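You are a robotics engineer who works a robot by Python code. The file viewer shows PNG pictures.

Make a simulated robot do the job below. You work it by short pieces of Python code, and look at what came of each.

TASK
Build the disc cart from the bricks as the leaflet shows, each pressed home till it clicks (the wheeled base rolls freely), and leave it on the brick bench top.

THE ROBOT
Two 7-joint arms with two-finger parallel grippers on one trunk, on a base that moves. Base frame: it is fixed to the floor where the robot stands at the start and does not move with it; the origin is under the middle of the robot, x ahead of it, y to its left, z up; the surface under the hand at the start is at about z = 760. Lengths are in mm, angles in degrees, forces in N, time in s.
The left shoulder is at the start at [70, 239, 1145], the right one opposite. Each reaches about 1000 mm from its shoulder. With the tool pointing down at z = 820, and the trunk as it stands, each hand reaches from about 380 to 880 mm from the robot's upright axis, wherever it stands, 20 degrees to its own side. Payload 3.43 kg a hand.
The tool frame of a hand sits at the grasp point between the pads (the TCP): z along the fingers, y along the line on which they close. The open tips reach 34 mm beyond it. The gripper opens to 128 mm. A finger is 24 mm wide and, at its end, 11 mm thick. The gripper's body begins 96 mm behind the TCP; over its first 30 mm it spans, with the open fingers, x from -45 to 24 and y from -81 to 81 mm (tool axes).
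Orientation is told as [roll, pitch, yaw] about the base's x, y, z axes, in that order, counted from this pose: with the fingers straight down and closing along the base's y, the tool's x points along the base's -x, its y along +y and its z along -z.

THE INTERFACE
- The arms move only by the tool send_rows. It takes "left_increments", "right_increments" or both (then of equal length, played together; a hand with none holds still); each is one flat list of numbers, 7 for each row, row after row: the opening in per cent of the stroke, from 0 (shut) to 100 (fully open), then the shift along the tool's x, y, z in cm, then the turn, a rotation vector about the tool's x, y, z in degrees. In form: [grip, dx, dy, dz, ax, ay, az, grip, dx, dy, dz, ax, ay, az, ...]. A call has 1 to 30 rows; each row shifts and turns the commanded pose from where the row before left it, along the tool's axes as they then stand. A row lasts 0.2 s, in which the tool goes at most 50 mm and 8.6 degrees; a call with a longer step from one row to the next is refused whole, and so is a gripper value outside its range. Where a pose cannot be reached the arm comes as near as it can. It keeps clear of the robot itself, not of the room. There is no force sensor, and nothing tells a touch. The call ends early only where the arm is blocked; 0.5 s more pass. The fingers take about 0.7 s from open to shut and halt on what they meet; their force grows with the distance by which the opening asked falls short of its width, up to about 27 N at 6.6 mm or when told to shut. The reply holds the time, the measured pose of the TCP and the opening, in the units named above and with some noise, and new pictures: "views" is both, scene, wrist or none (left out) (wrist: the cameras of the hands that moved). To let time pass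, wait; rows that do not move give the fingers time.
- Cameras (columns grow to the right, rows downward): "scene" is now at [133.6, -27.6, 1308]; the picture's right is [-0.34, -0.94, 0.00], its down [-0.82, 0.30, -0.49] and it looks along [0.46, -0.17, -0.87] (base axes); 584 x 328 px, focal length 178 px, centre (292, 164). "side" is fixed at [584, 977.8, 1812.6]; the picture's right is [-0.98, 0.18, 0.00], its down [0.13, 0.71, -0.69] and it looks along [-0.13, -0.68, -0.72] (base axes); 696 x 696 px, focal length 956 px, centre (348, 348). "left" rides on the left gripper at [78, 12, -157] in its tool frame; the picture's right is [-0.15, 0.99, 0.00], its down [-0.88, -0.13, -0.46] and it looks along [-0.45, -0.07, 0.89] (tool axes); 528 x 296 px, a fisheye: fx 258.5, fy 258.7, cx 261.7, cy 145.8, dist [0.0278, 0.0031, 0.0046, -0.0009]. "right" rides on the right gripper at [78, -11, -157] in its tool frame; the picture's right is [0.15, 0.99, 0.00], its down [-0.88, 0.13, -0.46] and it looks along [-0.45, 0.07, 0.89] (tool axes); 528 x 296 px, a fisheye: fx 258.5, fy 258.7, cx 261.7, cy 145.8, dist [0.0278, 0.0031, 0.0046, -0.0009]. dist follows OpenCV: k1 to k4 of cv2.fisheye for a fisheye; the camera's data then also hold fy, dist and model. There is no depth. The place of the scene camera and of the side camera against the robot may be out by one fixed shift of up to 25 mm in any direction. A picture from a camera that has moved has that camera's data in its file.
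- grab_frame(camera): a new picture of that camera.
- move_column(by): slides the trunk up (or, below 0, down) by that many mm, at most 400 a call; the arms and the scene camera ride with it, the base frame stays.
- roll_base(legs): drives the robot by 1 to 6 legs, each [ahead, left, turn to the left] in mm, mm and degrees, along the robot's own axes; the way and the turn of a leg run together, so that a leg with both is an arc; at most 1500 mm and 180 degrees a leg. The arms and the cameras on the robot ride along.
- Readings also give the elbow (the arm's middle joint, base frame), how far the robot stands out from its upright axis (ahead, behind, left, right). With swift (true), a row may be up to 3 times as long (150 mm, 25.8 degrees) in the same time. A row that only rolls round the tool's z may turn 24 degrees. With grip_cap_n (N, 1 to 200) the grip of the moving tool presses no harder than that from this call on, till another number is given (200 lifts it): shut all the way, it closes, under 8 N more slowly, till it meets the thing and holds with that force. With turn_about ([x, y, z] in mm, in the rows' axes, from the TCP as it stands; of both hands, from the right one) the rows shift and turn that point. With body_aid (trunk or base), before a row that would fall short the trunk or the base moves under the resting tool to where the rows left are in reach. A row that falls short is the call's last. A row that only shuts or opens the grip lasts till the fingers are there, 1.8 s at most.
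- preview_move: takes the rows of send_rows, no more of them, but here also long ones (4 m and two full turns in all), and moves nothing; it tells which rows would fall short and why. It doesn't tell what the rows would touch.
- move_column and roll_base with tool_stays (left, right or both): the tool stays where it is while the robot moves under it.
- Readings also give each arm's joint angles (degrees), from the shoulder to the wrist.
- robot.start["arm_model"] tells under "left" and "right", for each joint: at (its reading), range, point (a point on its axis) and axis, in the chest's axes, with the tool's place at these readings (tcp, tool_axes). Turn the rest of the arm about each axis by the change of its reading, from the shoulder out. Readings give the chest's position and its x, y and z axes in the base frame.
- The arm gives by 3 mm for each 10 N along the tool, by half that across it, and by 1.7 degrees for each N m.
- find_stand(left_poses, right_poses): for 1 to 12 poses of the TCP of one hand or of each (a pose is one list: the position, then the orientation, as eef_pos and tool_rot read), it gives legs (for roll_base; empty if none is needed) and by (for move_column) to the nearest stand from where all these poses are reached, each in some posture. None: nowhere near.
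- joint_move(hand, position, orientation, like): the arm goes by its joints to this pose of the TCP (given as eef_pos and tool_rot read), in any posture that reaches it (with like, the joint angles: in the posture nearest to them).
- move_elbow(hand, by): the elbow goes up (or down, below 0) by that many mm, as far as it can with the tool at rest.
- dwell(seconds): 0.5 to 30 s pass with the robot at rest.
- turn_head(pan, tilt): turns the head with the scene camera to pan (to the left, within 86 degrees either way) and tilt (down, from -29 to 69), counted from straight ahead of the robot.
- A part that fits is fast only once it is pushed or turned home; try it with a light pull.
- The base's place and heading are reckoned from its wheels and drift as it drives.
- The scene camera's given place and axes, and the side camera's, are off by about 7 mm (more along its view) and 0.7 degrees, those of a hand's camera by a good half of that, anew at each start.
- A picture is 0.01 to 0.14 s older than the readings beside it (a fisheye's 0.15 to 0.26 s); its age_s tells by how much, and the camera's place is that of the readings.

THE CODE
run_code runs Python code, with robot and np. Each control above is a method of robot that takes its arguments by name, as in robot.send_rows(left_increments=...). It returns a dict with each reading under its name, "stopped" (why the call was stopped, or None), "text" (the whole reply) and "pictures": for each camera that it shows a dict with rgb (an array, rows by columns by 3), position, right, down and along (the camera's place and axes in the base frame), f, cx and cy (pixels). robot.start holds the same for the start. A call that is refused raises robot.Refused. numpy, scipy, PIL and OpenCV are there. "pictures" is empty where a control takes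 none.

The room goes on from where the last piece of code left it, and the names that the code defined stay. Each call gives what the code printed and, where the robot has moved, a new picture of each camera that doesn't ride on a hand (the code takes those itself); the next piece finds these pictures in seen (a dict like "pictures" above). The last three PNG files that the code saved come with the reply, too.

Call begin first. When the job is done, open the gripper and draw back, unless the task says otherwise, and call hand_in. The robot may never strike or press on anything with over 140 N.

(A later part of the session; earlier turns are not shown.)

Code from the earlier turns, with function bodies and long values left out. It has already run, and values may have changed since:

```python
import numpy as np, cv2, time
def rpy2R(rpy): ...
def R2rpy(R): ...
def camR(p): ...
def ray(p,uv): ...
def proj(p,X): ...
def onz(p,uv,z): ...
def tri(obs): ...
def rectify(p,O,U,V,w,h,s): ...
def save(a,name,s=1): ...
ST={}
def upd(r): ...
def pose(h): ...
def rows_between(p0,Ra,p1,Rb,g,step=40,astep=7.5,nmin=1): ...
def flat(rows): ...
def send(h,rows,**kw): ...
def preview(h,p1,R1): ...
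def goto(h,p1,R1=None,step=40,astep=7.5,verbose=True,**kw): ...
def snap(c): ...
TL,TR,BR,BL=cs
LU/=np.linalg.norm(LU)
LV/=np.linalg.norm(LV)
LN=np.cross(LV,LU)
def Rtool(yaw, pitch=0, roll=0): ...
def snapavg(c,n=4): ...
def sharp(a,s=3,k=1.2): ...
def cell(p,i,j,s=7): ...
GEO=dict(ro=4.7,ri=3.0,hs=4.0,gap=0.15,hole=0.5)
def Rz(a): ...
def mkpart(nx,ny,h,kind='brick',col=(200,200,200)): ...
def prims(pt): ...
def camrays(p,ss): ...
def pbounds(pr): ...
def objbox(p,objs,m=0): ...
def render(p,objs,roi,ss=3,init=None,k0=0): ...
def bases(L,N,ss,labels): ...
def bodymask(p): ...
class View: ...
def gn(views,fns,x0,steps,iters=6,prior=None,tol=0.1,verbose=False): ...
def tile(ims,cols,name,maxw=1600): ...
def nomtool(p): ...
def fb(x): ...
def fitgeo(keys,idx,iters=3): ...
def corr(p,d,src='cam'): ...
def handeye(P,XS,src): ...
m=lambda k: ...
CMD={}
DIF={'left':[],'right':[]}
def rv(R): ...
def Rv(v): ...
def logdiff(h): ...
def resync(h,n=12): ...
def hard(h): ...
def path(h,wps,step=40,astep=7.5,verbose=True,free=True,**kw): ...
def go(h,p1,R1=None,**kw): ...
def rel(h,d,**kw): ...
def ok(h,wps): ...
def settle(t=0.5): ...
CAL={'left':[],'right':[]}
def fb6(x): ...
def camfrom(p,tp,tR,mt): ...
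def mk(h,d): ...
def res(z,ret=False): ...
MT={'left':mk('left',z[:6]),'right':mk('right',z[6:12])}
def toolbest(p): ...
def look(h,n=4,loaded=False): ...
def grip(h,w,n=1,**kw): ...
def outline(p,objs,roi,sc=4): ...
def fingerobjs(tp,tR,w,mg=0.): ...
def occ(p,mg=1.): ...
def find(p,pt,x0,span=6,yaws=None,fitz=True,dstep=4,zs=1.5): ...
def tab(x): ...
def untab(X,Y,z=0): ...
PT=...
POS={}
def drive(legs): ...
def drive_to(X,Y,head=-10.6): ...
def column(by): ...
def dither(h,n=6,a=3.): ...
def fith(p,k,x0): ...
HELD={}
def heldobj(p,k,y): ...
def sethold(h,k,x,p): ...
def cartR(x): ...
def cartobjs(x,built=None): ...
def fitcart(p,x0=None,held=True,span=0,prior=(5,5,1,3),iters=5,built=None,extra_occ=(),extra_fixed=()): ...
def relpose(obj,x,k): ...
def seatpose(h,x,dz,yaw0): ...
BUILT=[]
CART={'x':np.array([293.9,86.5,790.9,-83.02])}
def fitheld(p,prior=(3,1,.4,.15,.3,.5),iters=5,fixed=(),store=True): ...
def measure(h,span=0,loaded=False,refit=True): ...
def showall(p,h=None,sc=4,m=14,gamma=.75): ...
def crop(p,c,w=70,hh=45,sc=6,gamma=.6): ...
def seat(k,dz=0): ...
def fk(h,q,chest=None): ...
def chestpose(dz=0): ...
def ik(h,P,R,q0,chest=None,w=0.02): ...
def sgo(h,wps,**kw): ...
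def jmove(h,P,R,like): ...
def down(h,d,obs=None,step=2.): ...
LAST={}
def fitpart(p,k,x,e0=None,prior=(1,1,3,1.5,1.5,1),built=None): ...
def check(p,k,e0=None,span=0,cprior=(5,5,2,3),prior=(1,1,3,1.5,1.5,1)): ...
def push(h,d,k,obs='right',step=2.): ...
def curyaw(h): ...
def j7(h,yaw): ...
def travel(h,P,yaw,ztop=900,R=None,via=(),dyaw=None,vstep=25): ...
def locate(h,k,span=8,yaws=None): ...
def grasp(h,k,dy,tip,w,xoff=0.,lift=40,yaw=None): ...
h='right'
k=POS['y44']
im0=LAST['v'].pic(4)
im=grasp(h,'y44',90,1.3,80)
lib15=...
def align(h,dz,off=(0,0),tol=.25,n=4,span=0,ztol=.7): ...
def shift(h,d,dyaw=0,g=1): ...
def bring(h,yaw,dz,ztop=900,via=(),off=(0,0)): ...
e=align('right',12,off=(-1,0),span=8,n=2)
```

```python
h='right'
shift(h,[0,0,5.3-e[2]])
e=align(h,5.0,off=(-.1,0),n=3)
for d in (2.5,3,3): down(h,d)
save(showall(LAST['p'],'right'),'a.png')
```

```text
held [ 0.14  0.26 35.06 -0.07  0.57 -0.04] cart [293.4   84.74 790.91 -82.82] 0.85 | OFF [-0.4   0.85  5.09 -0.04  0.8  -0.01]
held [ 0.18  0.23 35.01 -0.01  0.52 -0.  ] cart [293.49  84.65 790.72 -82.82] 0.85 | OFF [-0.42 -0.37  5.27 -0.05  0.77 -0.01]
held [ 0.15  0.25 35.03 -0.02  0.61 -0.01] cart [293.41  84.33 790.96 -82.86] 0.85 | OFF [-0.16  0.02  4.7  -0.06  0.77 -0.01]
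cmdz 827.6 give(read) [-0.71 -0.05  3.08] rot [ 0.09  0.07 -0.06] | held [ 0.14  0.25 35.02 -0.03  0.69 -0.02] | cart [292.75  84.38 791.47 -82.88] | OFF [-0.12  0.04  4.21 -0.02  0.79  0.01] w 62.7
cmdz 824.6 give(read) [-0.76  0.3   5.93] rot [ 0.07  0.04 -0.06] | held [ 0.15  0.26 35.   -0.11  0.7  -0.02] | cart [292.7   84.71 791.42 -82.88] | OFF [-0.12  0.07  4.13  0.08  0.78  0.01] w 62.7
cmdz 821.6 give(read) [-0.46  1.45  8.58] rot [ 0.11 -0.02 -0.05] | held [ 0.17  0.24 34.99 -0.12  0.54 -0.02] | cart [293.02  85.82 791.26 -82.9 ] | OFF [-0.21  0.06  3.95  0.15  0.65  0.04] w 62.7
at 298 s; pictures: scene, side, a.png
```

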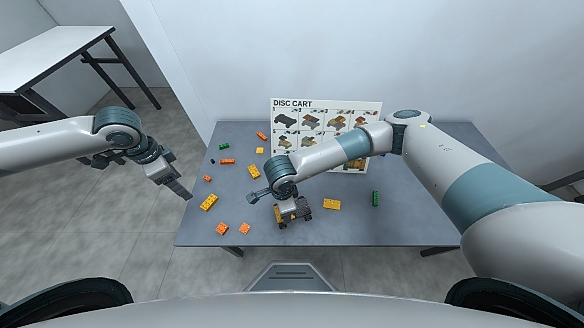

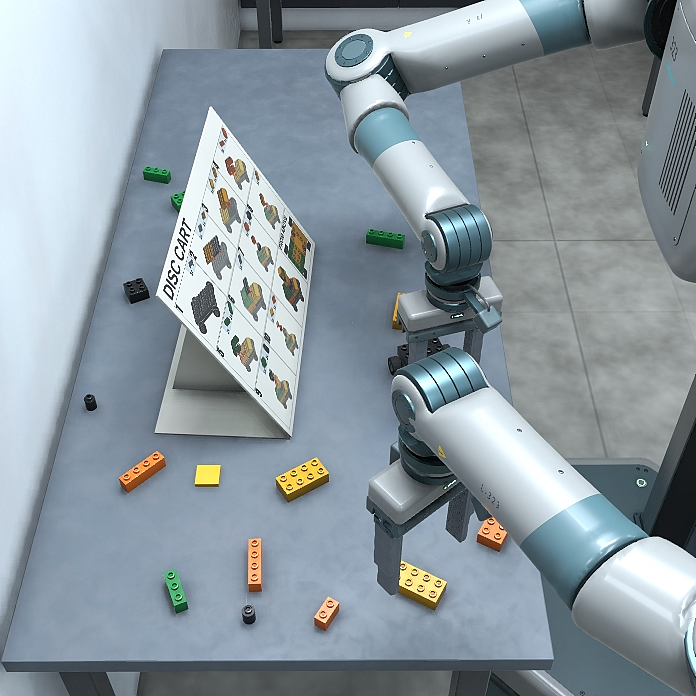

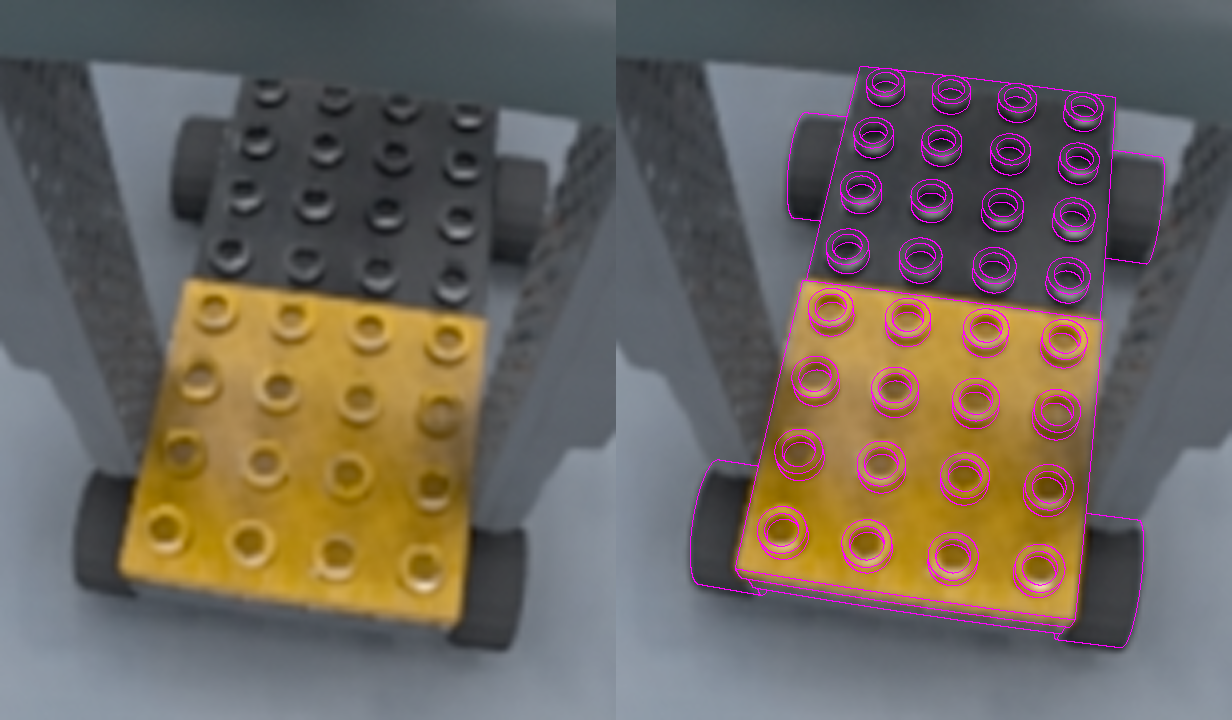

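```python
lib16=r'''
def give(h):
    p=look(h,n=1,loaded=True); return p['P']-CMD[h][0]
def release(h,w,up=22):
    g=give(h)[2]
    if g>1.5: rel(h,[0,0,g-1.0],step=3,free=False,verbose=False)
    grip(h,w); k=HELD.pop(h)['k']
    rel(h,[0,0,up],step=8,verbose=False)
def press(h,k,e2,steps,at=(0,0),yaw=None,w=0,hs=None):
    """press with shut tips on top of part k that stands e2 high; steps: overtravels in mm"""
    x=CART['x']; top=seat(k,e2+PT[k]['h']+(GEO['hs'] if hs is None else hs))+Rz(x[3])@np.r_[at,0]
    R=Rtool(x[3] if yaw is None else yaw)
    grip(h,w); z0=top[2]+35
    sgo(h,[(np.r_[top[:2],max(CMD[h][0][2],z0+4)],R,20),(np.r_[top[:2],z0+3],R,8)],verbose=False)
    for s in steps:
        go(h,np.r_[top[:2],z0-s],R,step=2.5,free=False,verbose=False); g=give(h)
        print('  over',s,'tip over seat top %.1f'%(CMD[h][0][2]+g[2]-z0+e2),'give',g)
    go(h,np.r_[top[:2],z0+2],R,step=4,free=False,verbose=False); rel(h,[0,0,12],step=10,verbose=False)
'''
open('lib16.py','w').write(lib16); exec(lib16)
release(h,78)
p=look(h); x,e,v=check(p,'y44',[0,0,3.3,0,0,0]); CART['x']=x
assert abs(e[0])<.6 and abs(e[1])<.6 and e[2]<4.5
press(h,'y44',3.3,[10,15,18,21,23])
grip(h,90); p=look(h); x,e,v=check(p,'y44'); CART['x']=x
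save(v.pic(5),'a.png')
```

```text
check y44 cart [293.39  84.75 790.34 -82.89] OFF [-0.18 -0.03  4.07 -0.47  0.82 -0.15] 0.86 0.83
  over 10 tip over seat top 4.0 give [ 0.01  1.96 10.71]
  over 15 tip over seat top 4.2 give [-0.79  1.81 15.86]
  over 18 tip over seat top 1.4 give [-0.59  2.16 16.11]
  over 21 tip over seat top 1.4 give [-1.59  2.01 19.06]
  over 23 tip over seat top 1.4 give [-1.69  2.21 21.06]
check y44 cart [293.72  84.5  790.41 -82.97] OFF [-0.31 -0.06  0.82 -0.61  1.16 -0.1 ] 0.87 0.84
at 315 s; pictures: scene, side, a.png
```

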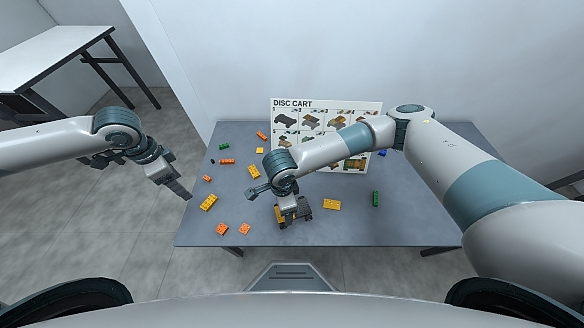

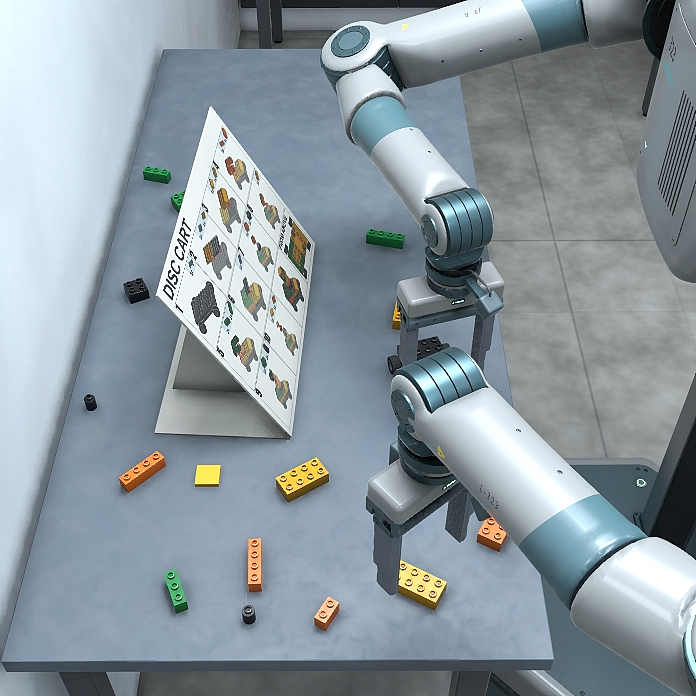

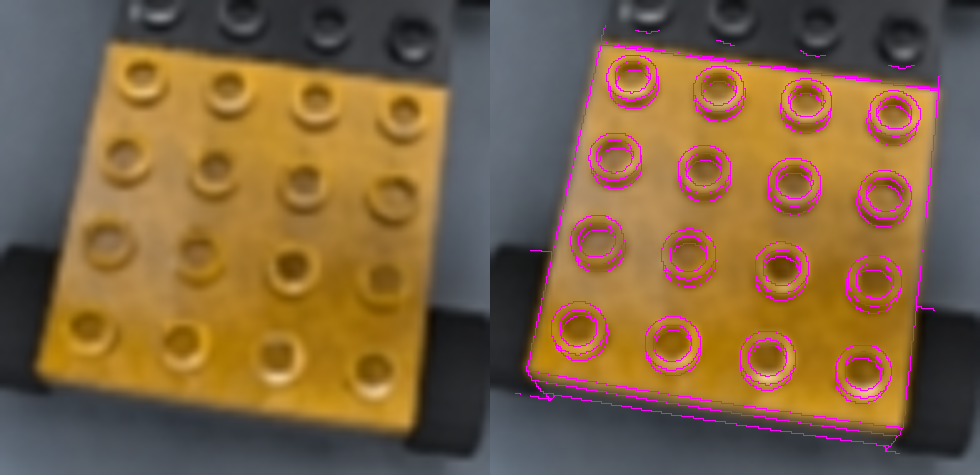

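```python
BUILT.append('y44')
k=POS['slope']
travel('right',[k[0]+3,k[1],860],k[3],880)
OBL=(seat('y44')-Rz(-100)@np.array([105,0,0])+[0,0,52],Rtool(-100,55))
grip('left',128)
sgo('left',[([340,330,900],Rtool(-90,35)),OBL])
q=look('left',6)
x2,e2,v2=check(q,'y44',span=4,cprior=(5,5,3,1),prior=(.2,.2,3,1,1,.2))
save(showall(q,sc=6),'a.png')
locate('right','slope'); save(LAST['v'].pic(5),'b.png')
```

```text
right cmd [298.18 -73.51 860.  ] [  0.     0.   159.54] diff [ 0.52 -0.49  1.7   0.23  0.34  0.25] q [58.6, 41.3, -83.7, 131.9, -117.2, 94.2, 98.1]
left cmd [308.04 219.66 842.41] [   0.  -55. -100.] diff [ 2.36  1.04 -2.21  0.   -0.   -0.2 ] q [45.3, 63.1, -89.9, 125.0, 93.7, -24.1, -54.5]
check y44 cart [292.28  80.31 791.82 -82.79] OFF [-0.34 -0.01  0.45  0.02 -0.44  0.05] 0.76 0.90
found slope [297.64 -71.52 759.69 159.82] score 0.89 in tool [ -0.99  -1.67 100.8 ]
at 324 s; pictures: scene, side, a.png, b.png
```

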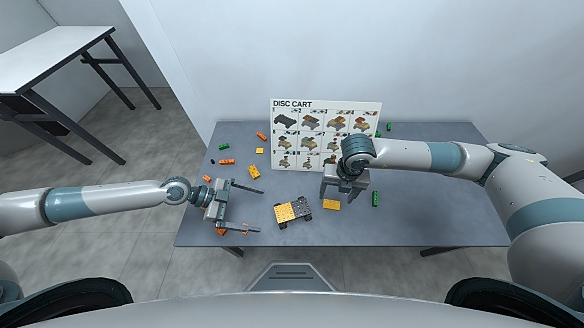

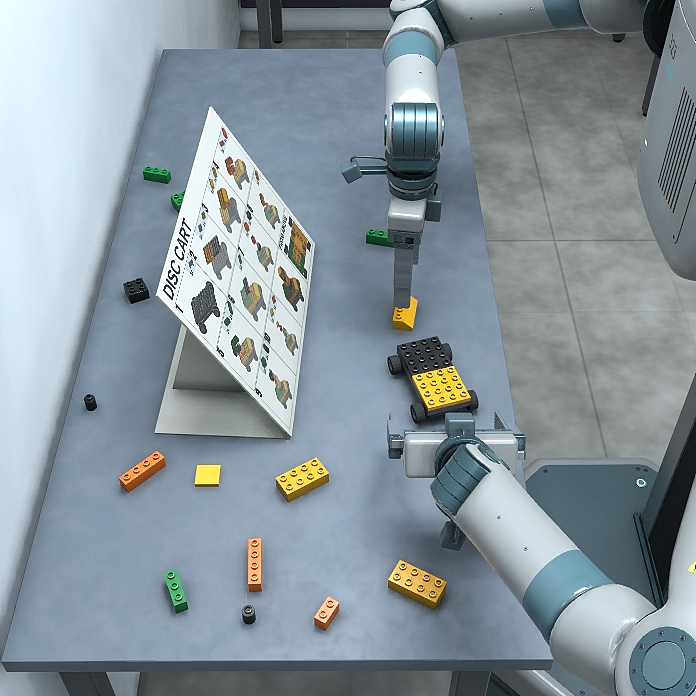

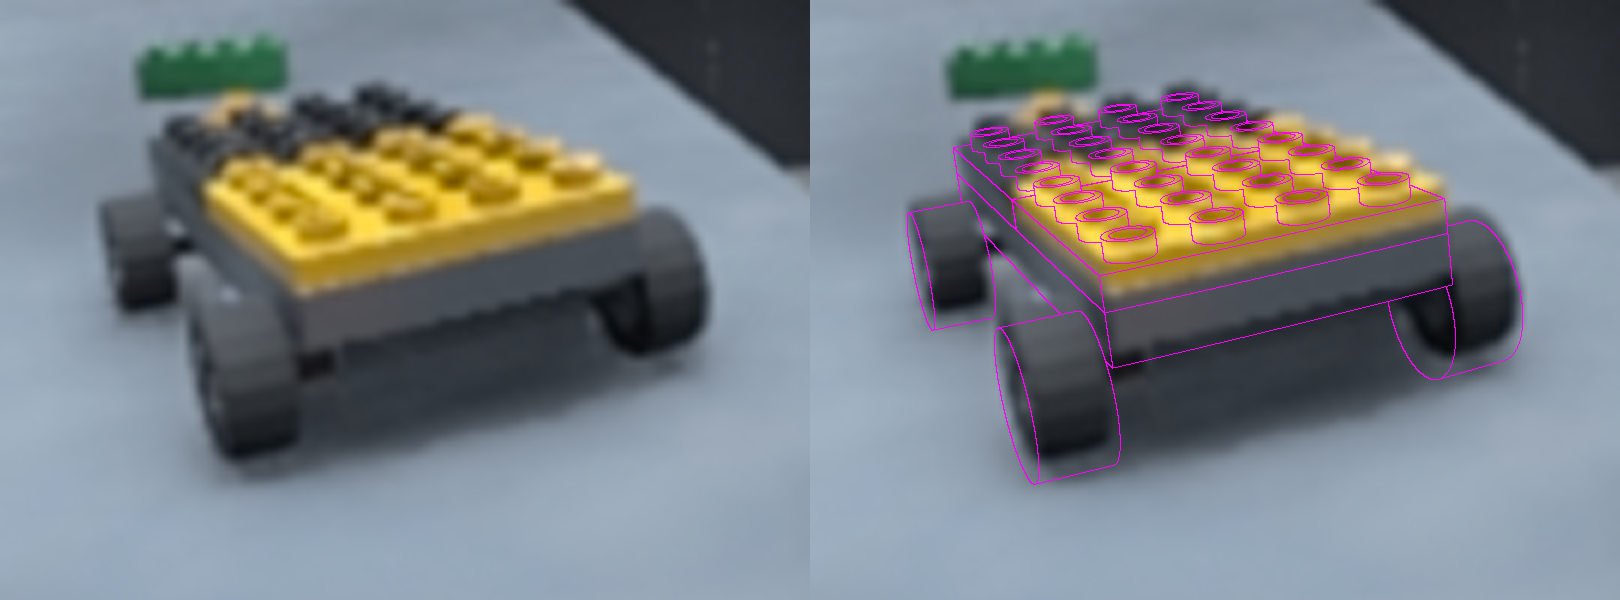

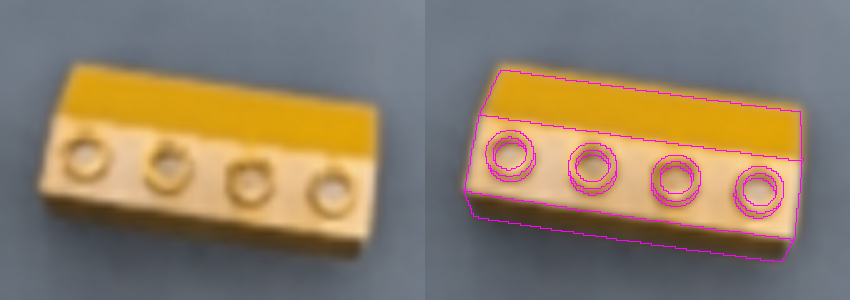

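```python
def calview(h_,i):
    q=CAL[h_][i]; q['position0']=np.array(q['position']); q['camR0']=camR(q); q['P'],q['R']=toolbest(q); return camfrom(q,q['P'],q['R'],MT[h_])
for h_,i in [('left',10),('right',1),('left',6),('right',0)]:
    qq=calview(h_,i); x,v=find(qq,PT['slope'],np.r_[300,-72.5,759,159.8],span=4,fitz=False)
    def fn(x): GEO['lip']=x[4]; return [(PT['slope'],Rz(x[3]),x[:3])],None
    x,H=gn([v],[fn],np.r_[x,5],[.3,.3,0,.7,.5],8); print(x,v.score); GEO['lip']=x[4]
save(v.pic(6),'b.png')
```

```text
[298.36 -71.01 759.   159.9    6.53] 0.9538542851782049
[300.3  -71.54 759.   159.91   6.64] 0.9538273680423185
[298.75 -70.99 759.   159.66   6.44] 0.9486226161231619
[298.28 -71.08 759.   159.89   6.62] 0.9372276006682413
at 324 s; pictures: b.png
```

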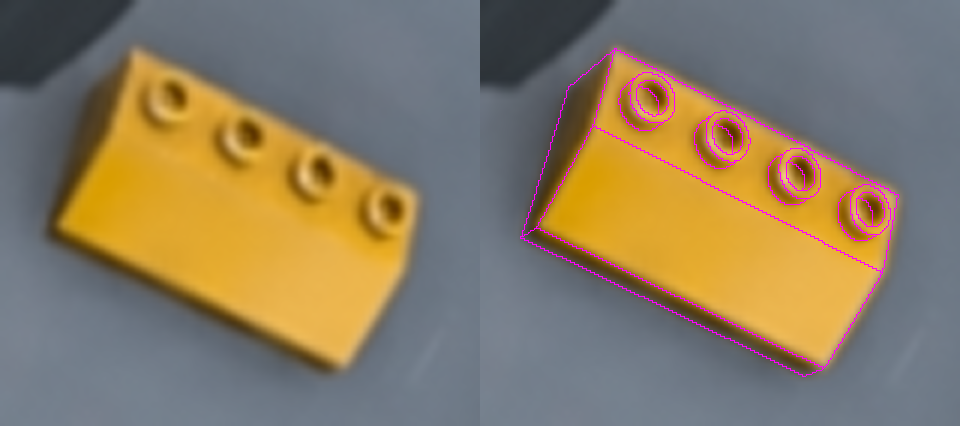

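```python
GEO['lip']=6.5; h='right'
im=grasp(h,'slope',0,1.8,80,xoff=-2,lift=50)
bring(h,-83,18,880)
e=align(h,6.5,span=4,n=4)
tile([im,showall(LAST['p'],h)],1,'a.png')
```

```text
found slope [297.62 -71.57 759.03 159.75] score 0.88 in tool [-1.68  0.3  64.5 ]
gripped slope w 62.9 [-2.04  0.14 35.73  0.    0.    0.07] 0.84
lifted w 62.9 [-2.    0.16 35.78 -0.07  0.15  0.1 ] 0.82
right cmd [299.19  38.83 850.59] [  0.     0.   -82.88] diff [-0.59  0.87  0.81  0.17  0.22  0.08] q [70.5, 23.5, -101.0, 127.3, -115.7, 86.3, -1.2]
held [-1.94  0.24 35.84  0.08  0.18  0.02] cart [294.6   84.18 791.4  -82.95] 0.82 | OFF [-0.57 -1.09 17.15 -0.17  0.31  0.06]
held [-1.95  0.2  35.73  0.06 -0.1   0.05] cart [294.59  84.51 791.46 -82.97] 0.80 | OFF [ 0.37 -0.11  6.46 -0.19  0.03  0.04]
held [-2.02  0.29 35.91  0.01 -0.12  0.02] cart [294.43  84.3  791.22 -82.96] 0.81 | OFF [-0.28  0.08  6.73 -0.12 -0.03  0.04]
held [-1.99  0.29 35.82 -0.04 -0.15 -0.01] cart [294.37  83.99 791.54 -82.93] 0.80 | OFF [-0.17 -0.04  5.84 -0.07  0.02  0.07]
at 340 s; pictures: scene, side, a.png
```

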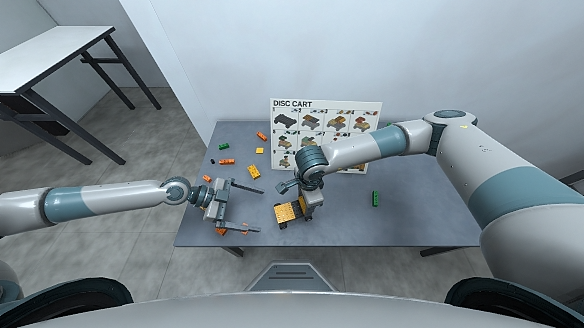

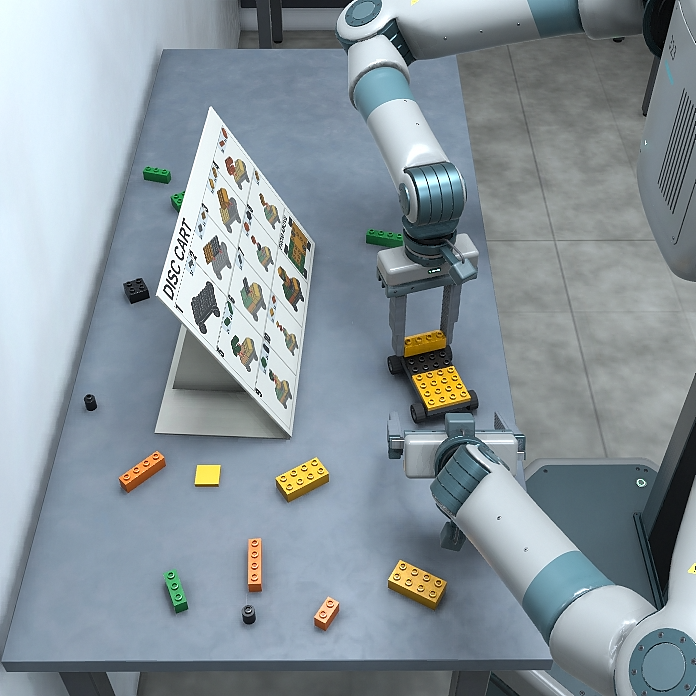

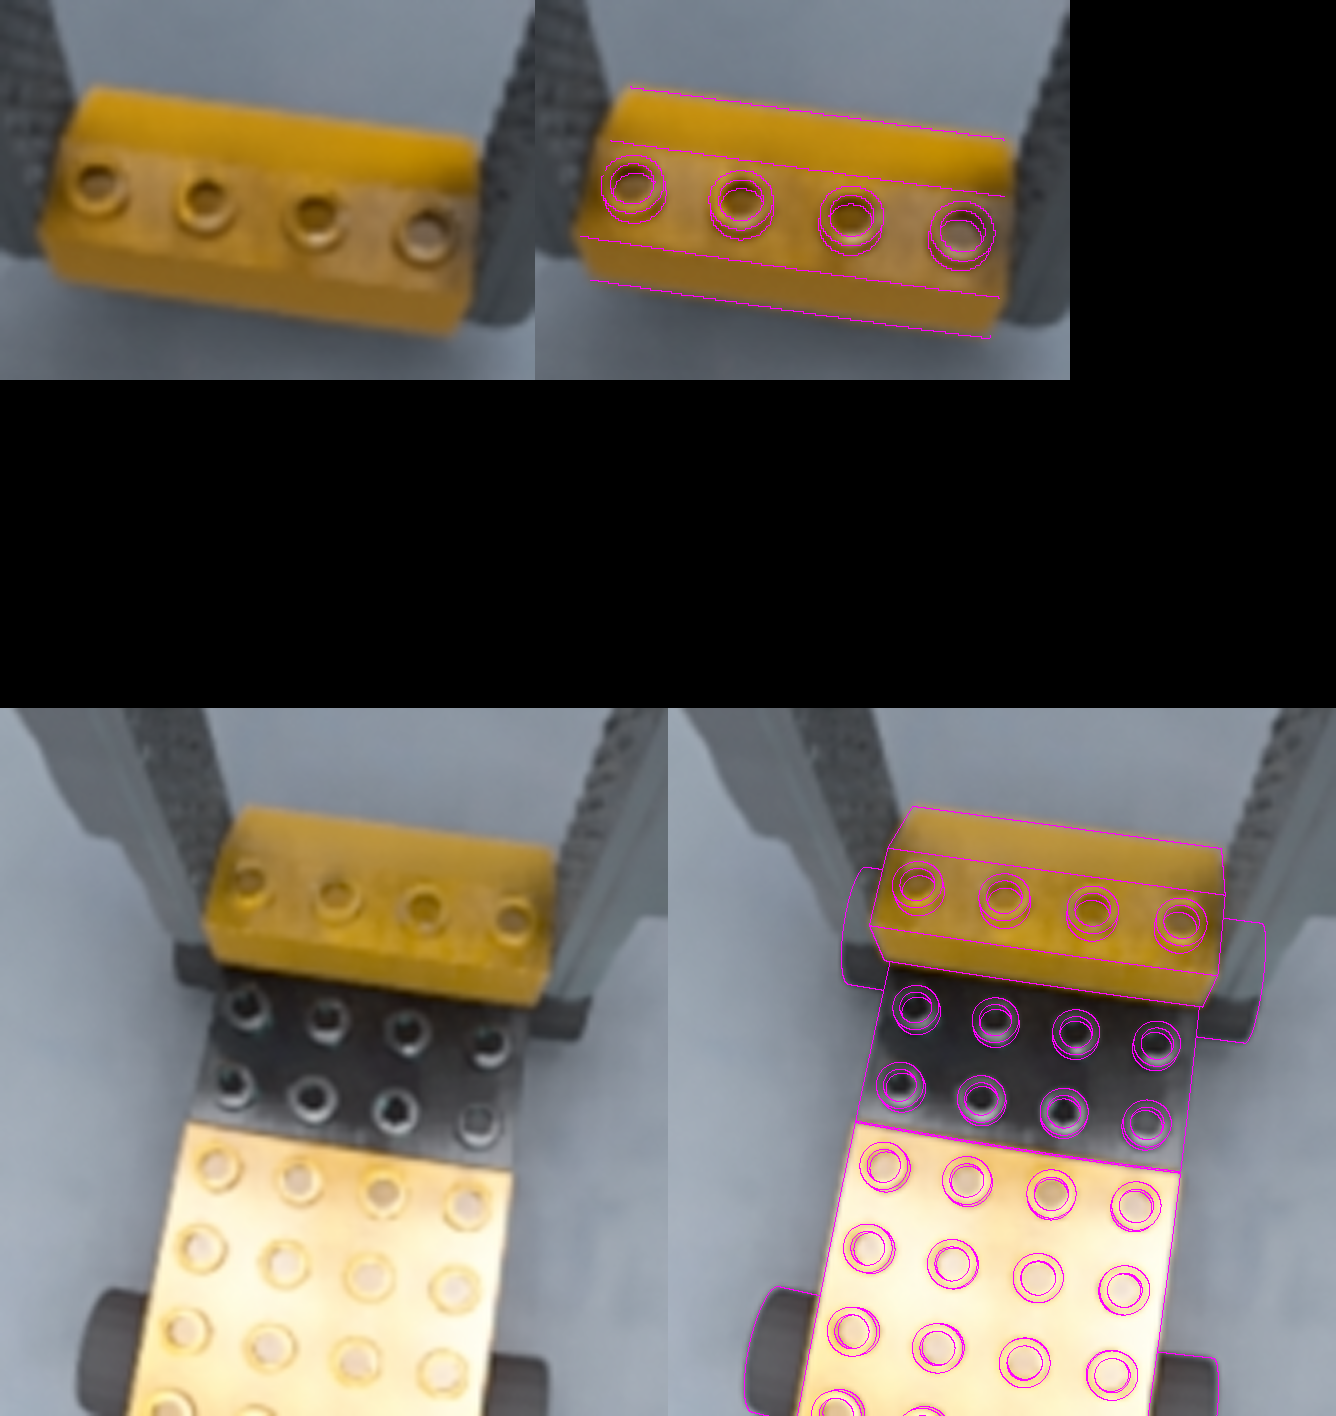

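```python
ims=[]
for d in (4,3,3,2.5,2.5,2):
    ims.append(down(h,d,'left'))
    if LAST['e'][2]<0.8 and len(ims)>=4 and (LAST['p']['P']-CMD[h][0])[2]>9.5: break
tile(ims,3,'a.png',1700)
```

```text
cmdz 835.7 give(read) [-0.4  -0.73  2.06] rot [0.13 0.05 0.12] | held [-1.94  0.2  35.67  0.03 -0.14  0.02] | cart [294.55  83.34 791.78 -82.87] | OFF [-0.22 -0.1   3.94 -0.06 -0.01 -0.03] w 62.9
cmdz 832.7 give(read) [-0.2  -0.73  4.71] rot [0.14 0.13 0.16] | held [-2.16  0.47 36.16 -0.49 -0.28 -0.15] | cart [294.66  83.36 791.72 -82.86] | OFF [ 0.01  0.19  3.17  0.38 -0.13  0.17] w 62.9
cmdz 829.7 give(read) [-0.6  -0.28  7.56] rot [0.15 0.14 0.19] | held [-2.03  0.29 35.87 -0.08 -0.15  0.01] | cart [294.23  83.8  791.77 -82.81] | OFF [-0.13 -0.01  3.25 -0.04  0.01 -0.01] w 62.9
cmdz 827.2 give(read) [-0.85  0.52  9.36] rot [0.21 0.18 0.28] | held [-1.98  0.29 35.73 -0.07 -0.1  -0.02] | cart [293.86  84.59 791.5  -82.72] | OFF [-0.22  0.02  2.95 -0.08  0.13  0.03] w 62.9
cmdz 824.7 give(read) [-1.85  0.42  9.81] rot [0.07 0.13 0.21] | held [-1.99  0.26 35.71  0.01 -0.13  0.03] | cart [292.99  84.4  792.12 -82.73] | OFF [-0.22 -0.1   0.32 -0.13 -0.04 -0.09] w 62.9
at 348 s; pictures: scene, side, a.png
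```

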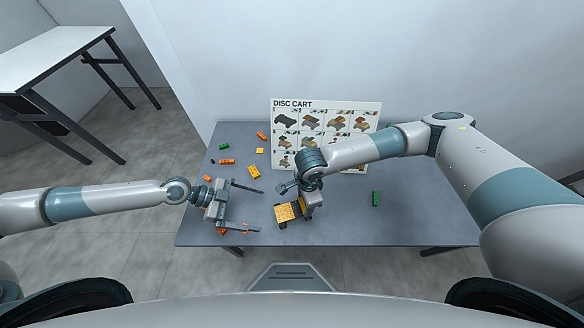

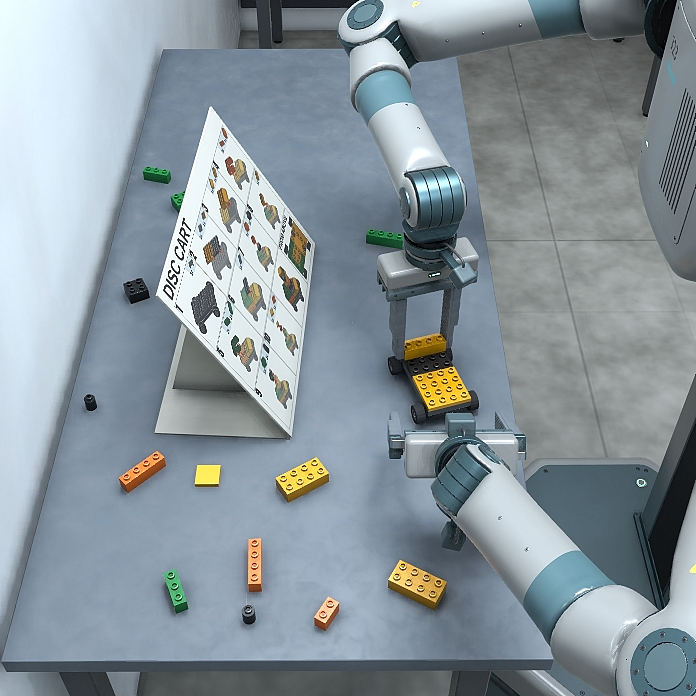

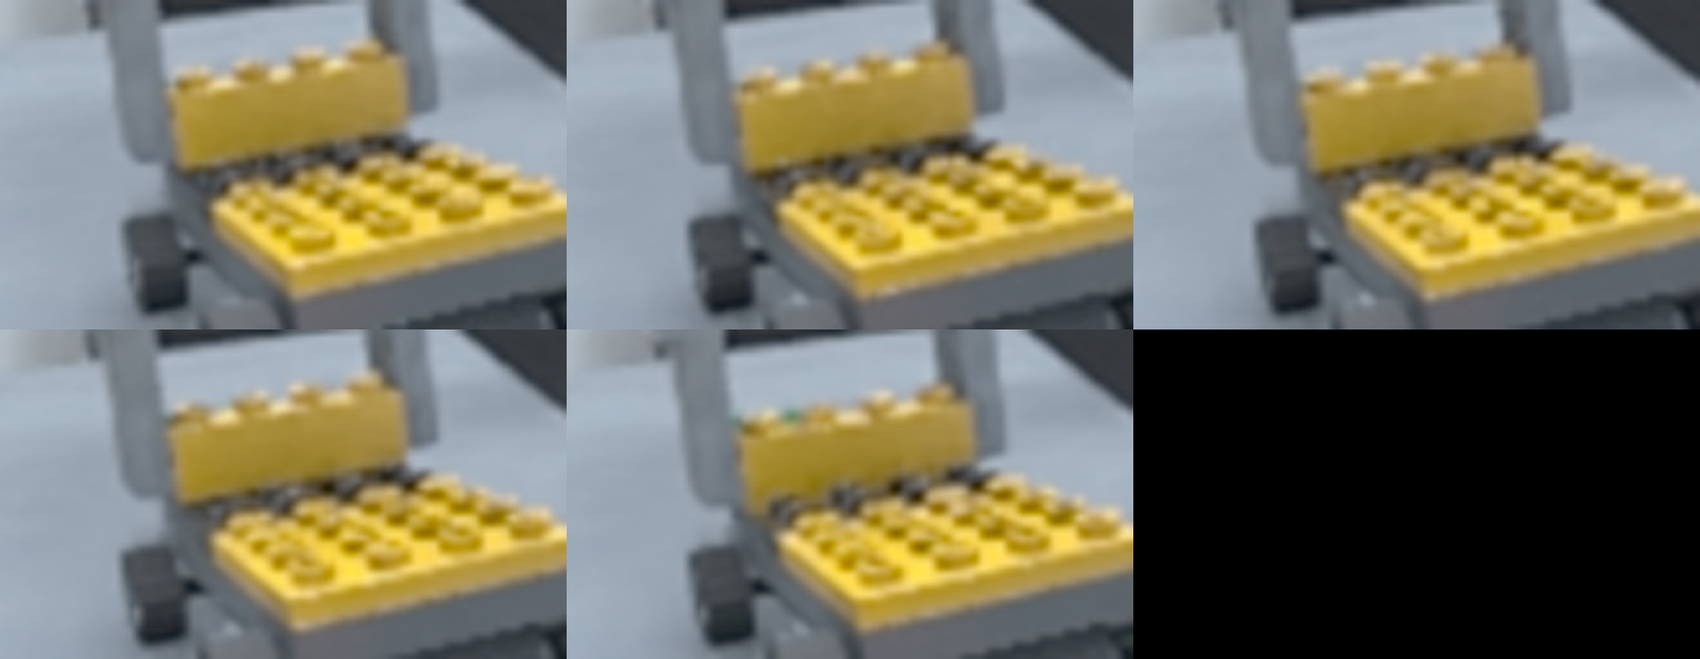

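```python
ims=[down(h,2,'left')]
g=give(h)[2]
ims.append(down(h,-(g+2.5),'left',step=3))
ims.append(down(h,3.5,'left'))
release(h,78); BUILT.append('slope')
p=look(h); x,e,v=check(p,'slope'); CART['x']=x
tile(ims,3,'a.png',1700)
```

```text
cmdz 822.7 give(read) [-1.75  0.02 11.76] rot [0.14 0.15 0.24] | held [-2.06  0.35 35.82 -0.21 -0.26 -0.04] | cart [293.02  84.05 792.09 -82.74] | OFF [-0.14  0.06  0.18  0.08 -0.1   0.02] w 62.9
cmdz 837.0 give(read) [-1.35  0.12  0.45] rot [0.11 0.23 0.23] | held [-2.22  0.38 36.19 -0.19 -0.31 -0.03] | cart [293.38  84.13 794.82 -82.75] | OFF [ 0.02  0.08  0.04 -0.03 -0.17  0.02] w 62.9
cmdz 833.5 give(read) [-1.4  -0.08  1.15] rot [0.1  0.15 0.18] | held [-2.15  0.42 35.99 -0.19 -0.37 -0.03] | cart [293.42  83.92 792.15 -82.81] | OFF [-0.06  0.12  0.1   0.05 -0.25  0.02] w 62.9
check slope cart [294.51  84.54 791.47 -82.86] OFF [-0.22 -0.09  0.63 -0.22 -0.14 -0.04] 0.81 0.84
at 357 s; pictures: scene, side, a.png
```

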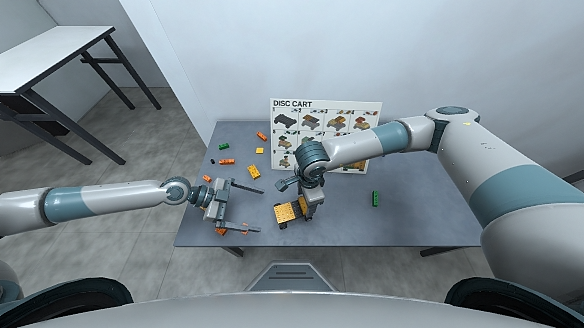

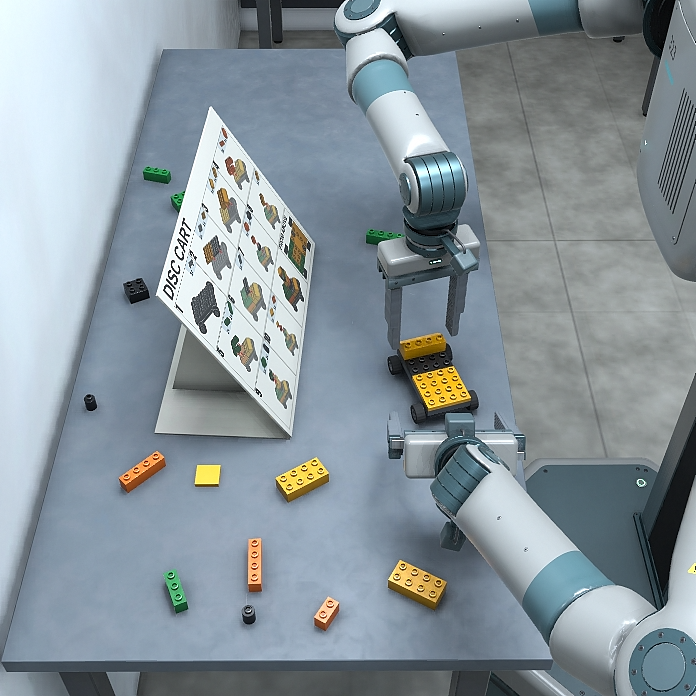

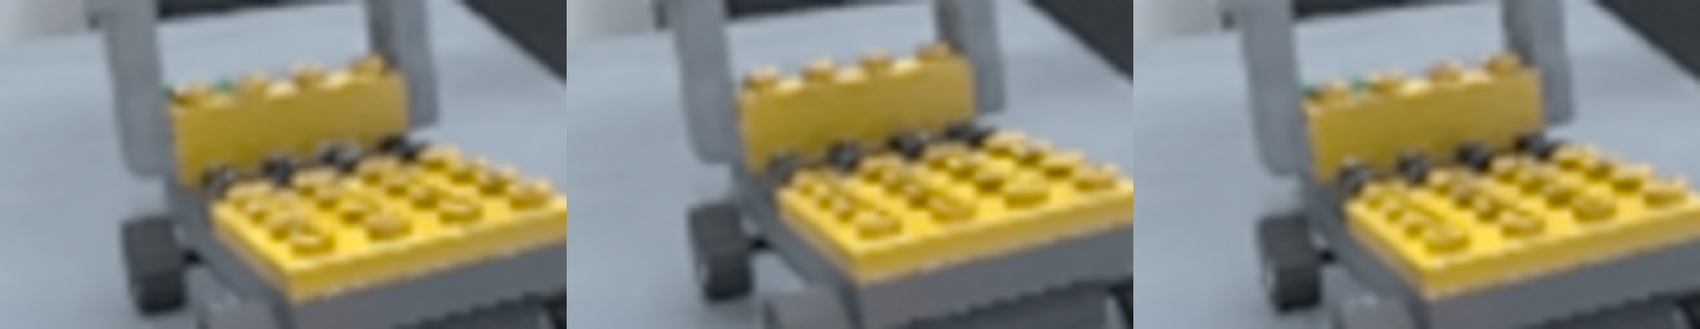

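```python
lib17=r'''
def boxpts(lo,hi,n=4):
    g=np.stack(np.meshgrid(*[np.linspace(a,b,n) for a,b in zip(lo,hi)]),-1).reshape(-1,3); return g
def handpts(P,R,w=60):
    G=np.vstack([boxpts([-26,-max(62,w/2+18),-175],[26,max(62,w/2+18),-96],5),boxpts([-46,-18,-175],[0,18,-100]),boxpts([60,-32,-185],[102,32,-138]),
      boxpts([-12,-w/2-17,-96],[12,w/2+17,34],5),boxpts([-45,-45,-280],[45,45,-175])])
    return G@R.T+P
WALLX=815.
def dleaf(X):
    d=X-TL; u=np.clip(d@LU,0,416); v=np.clip(d@LV,0,312); D=np.linalg.norm(d-u[:,None]*LU-v[:,None]*LV,axis=1)
    return D
def dstand(X):
    # solid wedge under the leaflet, back to the rear edge of its foot
    nb=np.r_[-LN[:2],0]; nb/=np.linalg.norm(nb); d=X-BL; u=d@LU; b=d@nb; z=X[:,2]-759
    du=np.maximum(np.maximum(-u,u-416),0); db=np.maximum(np.maximum(-b,b-190),0); dn=np.maximum((X-TL)@LN,0)
    return np.sqrt(du**2+np.maximum(db,dn)**2+np.maximum(z-275,0)**2)
def clear(h,P,R,w=60,q=None):
    X=handpts(np.array(P,float),R,w); q,e,mg=ik(h,np.array(P,float),R,np.array(ST[h+'_joint angles'] if q is None else q,float),w=0.001)
    pts=fk(h,q)[2]; fa=pts[3]+np.linspace(0,1,12)[:,None]*(pts[5]-pts[3]); ua=pts[1]+np.linspace(0,1,12)[:,None]*(pts[3]-pts[1])
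    wall=WALLX-(X@Rz(10.6).T)[:,0].max()
    print('clear: leaflet %.0f stand %.0f wall %.0f arm-leaflet %.0f | ik err %.1f margin %.0f'%(dleaf(X).min(),dstand(X).min(),wall,min(dleaf(fa).min()-50,dleaf(ua).min()-65),e,mg),q.round(0))
def armclear(h):
    pts=fk(h,ST[h+'_joint angles'])[2]; fa=pts[3]+np.linspace(0,1,12)[:,None]*(pts[5]-pts[3]); ua=pts[1]+np.linspace(0,1,12)[:,None]*(pts[3]-pts[1])
    X=handpts(*pose(h),ST[h+'_width'])
    print('now: hand-leaflet %.0f arm-leaflet %.0f wall %.0f elbow'%(dleaf(X).min(),min(dleaf(fa).min()-50,dleaf(ua).min()-65),WALLX-(X@Rz(10.6).T)[:,0].max()),ST[h+'_elbow'])
'''
open('lib17.py','w').write(lib17); exec(lib17)
travel('right',[270,-230,930],-83,900)
k=POS['y24a']; h='left'
clear(h,[k[0],k[1],795],Rtool(k[3]-180),80); clear(h,[k[0],k[1],900],Rtool(k[3]-180),80)
grip(h,90)
sgo(h,[([350,290,900],Rtool(-90,30)),([470,240,900],Rtool(k[3]-180)),([k[0],k[1],860],Rtool(k[3]-180))]); armclear(h)
print(np.array(DIF[h][-8:]))
locate(h,'y24a'); save(LAST['p']['rgb'][::-1,::-1],'a.png',2)
```

```text
right cmd [ 270. -230.  930.] [  0.   0. -83.] diff [-0.5  -0.5   2.4   0.37  0.25  0.2 ] q [79.4, 67.2, -96.6, 136.0, -104.6, 81.6, -37.4]
clear: leaflet 59 stand 60 wall 294 arm-leaflet 117 | ik err 0.0 margin 35 [ 63.  34. -89. 100.  66. -80.   9.]
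clear: leaflet 89 stand 86 wall 294 arm-leaflet 166 | ik err 0.0 margin 31 [ 77.  37. -92. 107.  77. -84.  14.]
left cmd [503.89 217.64 860.  ] [  0.     0.   -67.96] diff [ 0.31  0.16  0.4   0.24  0.2  -0.24] q [70.3, 36.3, -88.8, 105.8, 71.8, -84.5, 12.3]
now: hand-leaflet 77 arm-leaflet 151 wall 292 elbow [414.4, 542.3, 1143.5]
[[ 0.58  0.44 -1.75  0.32 -0.16  0.05]
 [-0.22  2.14 -1.95  0.15 -0.38 -0.05]
 [-0.31  1.71 -1.2   0.4   0.05  0.03]
 [ 0.59  0.61 -0.9   0.32 -0.16  0.03]
 [ 0.7   2.1  -0.2  -0.01  0.22 -0.1 ]
 [-1.    0.1  -0.3  -0.04 -0.14 -0.2 ]
 [ 2.36  1.04 -2.21  0.   -0.   -0.2 ]
 [ 0.31  0.16  0.4   0.24  0.2  -0.24]]
found y24a [502.97 218.84 758.58 112.2 ] score 0.88 in tool [  1.48  -0.14 101.28]
at 364 s; pictures: scene, side, a.png
```

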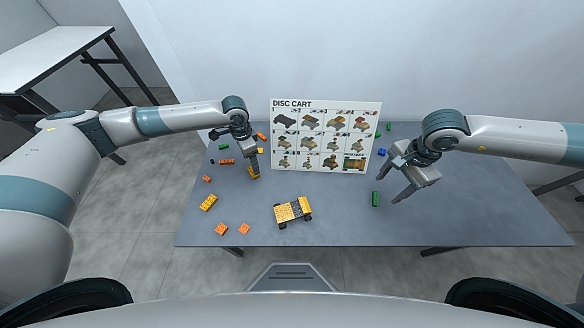

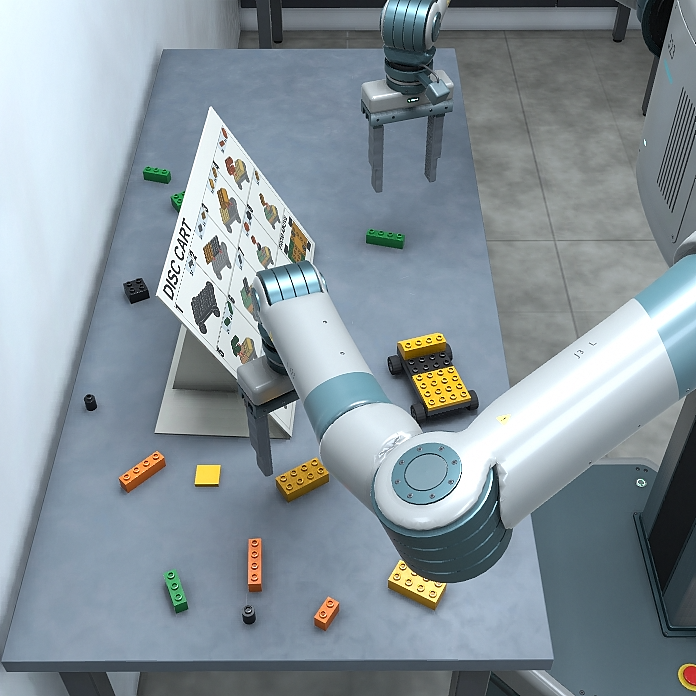

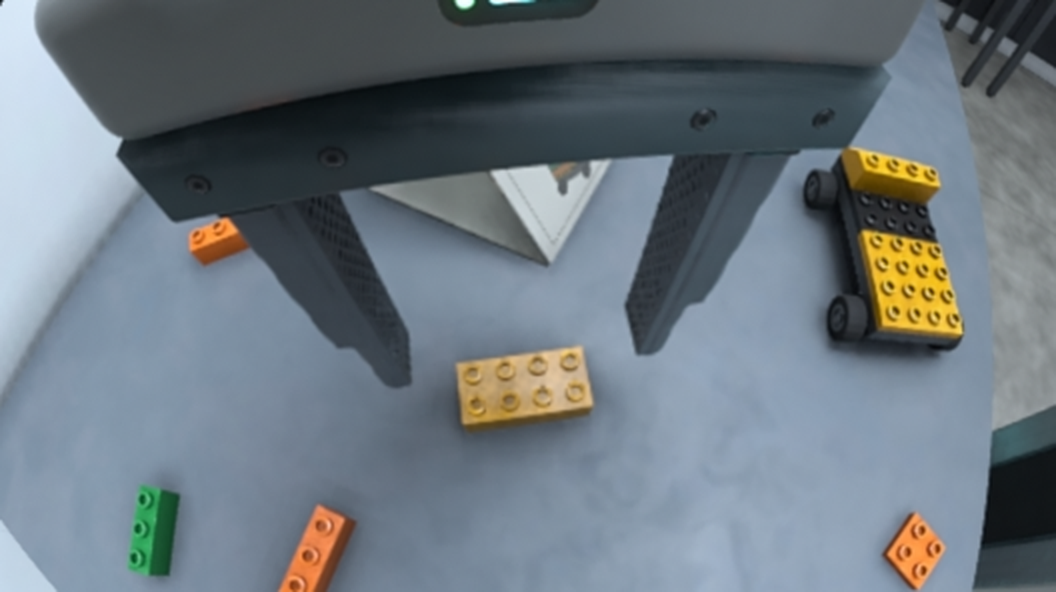

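```python
im=grasp(h,'y24a',180,3,80,lift=50)
bring(h,-83,30,890,off=(-2,0))
e=align(h,26,off=(-2,0),span=4,n=2,tol=.6,ztol=2)
shift(h,[0,0,7-e[2]])
e=align(h,6.3,off=(-.1,0),n=4)
tile([showall(LAST['p'],h)],1,'a.png')
```

```text
found y24a [502.82 218.64 759.22 112.29] score 0.81 in tool [-0.29 -0.35 62.69]
gripped y24a w 62.7 [-0.92  0.02 37.79  0.    0.    0.03] 0.76
lifted w 62.7 [-0.91  0.03 37.9   0.06 -0.03  0.07] 0.74
left cmd [296.1   71.54 865.78] [  0.     0.   -82.79] diff [ 1.3   1.76 -1.98 -0.03  0.2  -0.01] q [66.8, 14.3, -94.9, 123.0, 65.4, -93.4, 36.5]
held [-0.76  0.09 37.74  0.06  0.22  0.01] cart [293.03  83.73 792.66 -82.84] 0.84 | OFF [-3.47  1.93 28.21 -0.22  0.32  0.01]
held [-0.73  0.05 37.77  0.15  0.25  0.  ] cart [292.97  83.23 792.22 -82.78] 0.83 | OFF [-2.14  0.17 26.44 -0.24  0.31  0.04]
held [-0.73  0.08 37.66  0.07  0.1  -0.  ] cart [293.15  83.69 792.02 -82.82] 0.80 | OFF [-1.93 -0.24  7.58 -0.23  0.14 -0.  ]
held [-0.69  0.07 37.65  0.13  0.18 -0.01] cart [293.27  83.62 791.51 -82.76] 0.82 | OFF [ 0.01 -0.03  6.97 -0.22  0.23 -0.01]
at 379 s; pictures: scene, side, a.png
```

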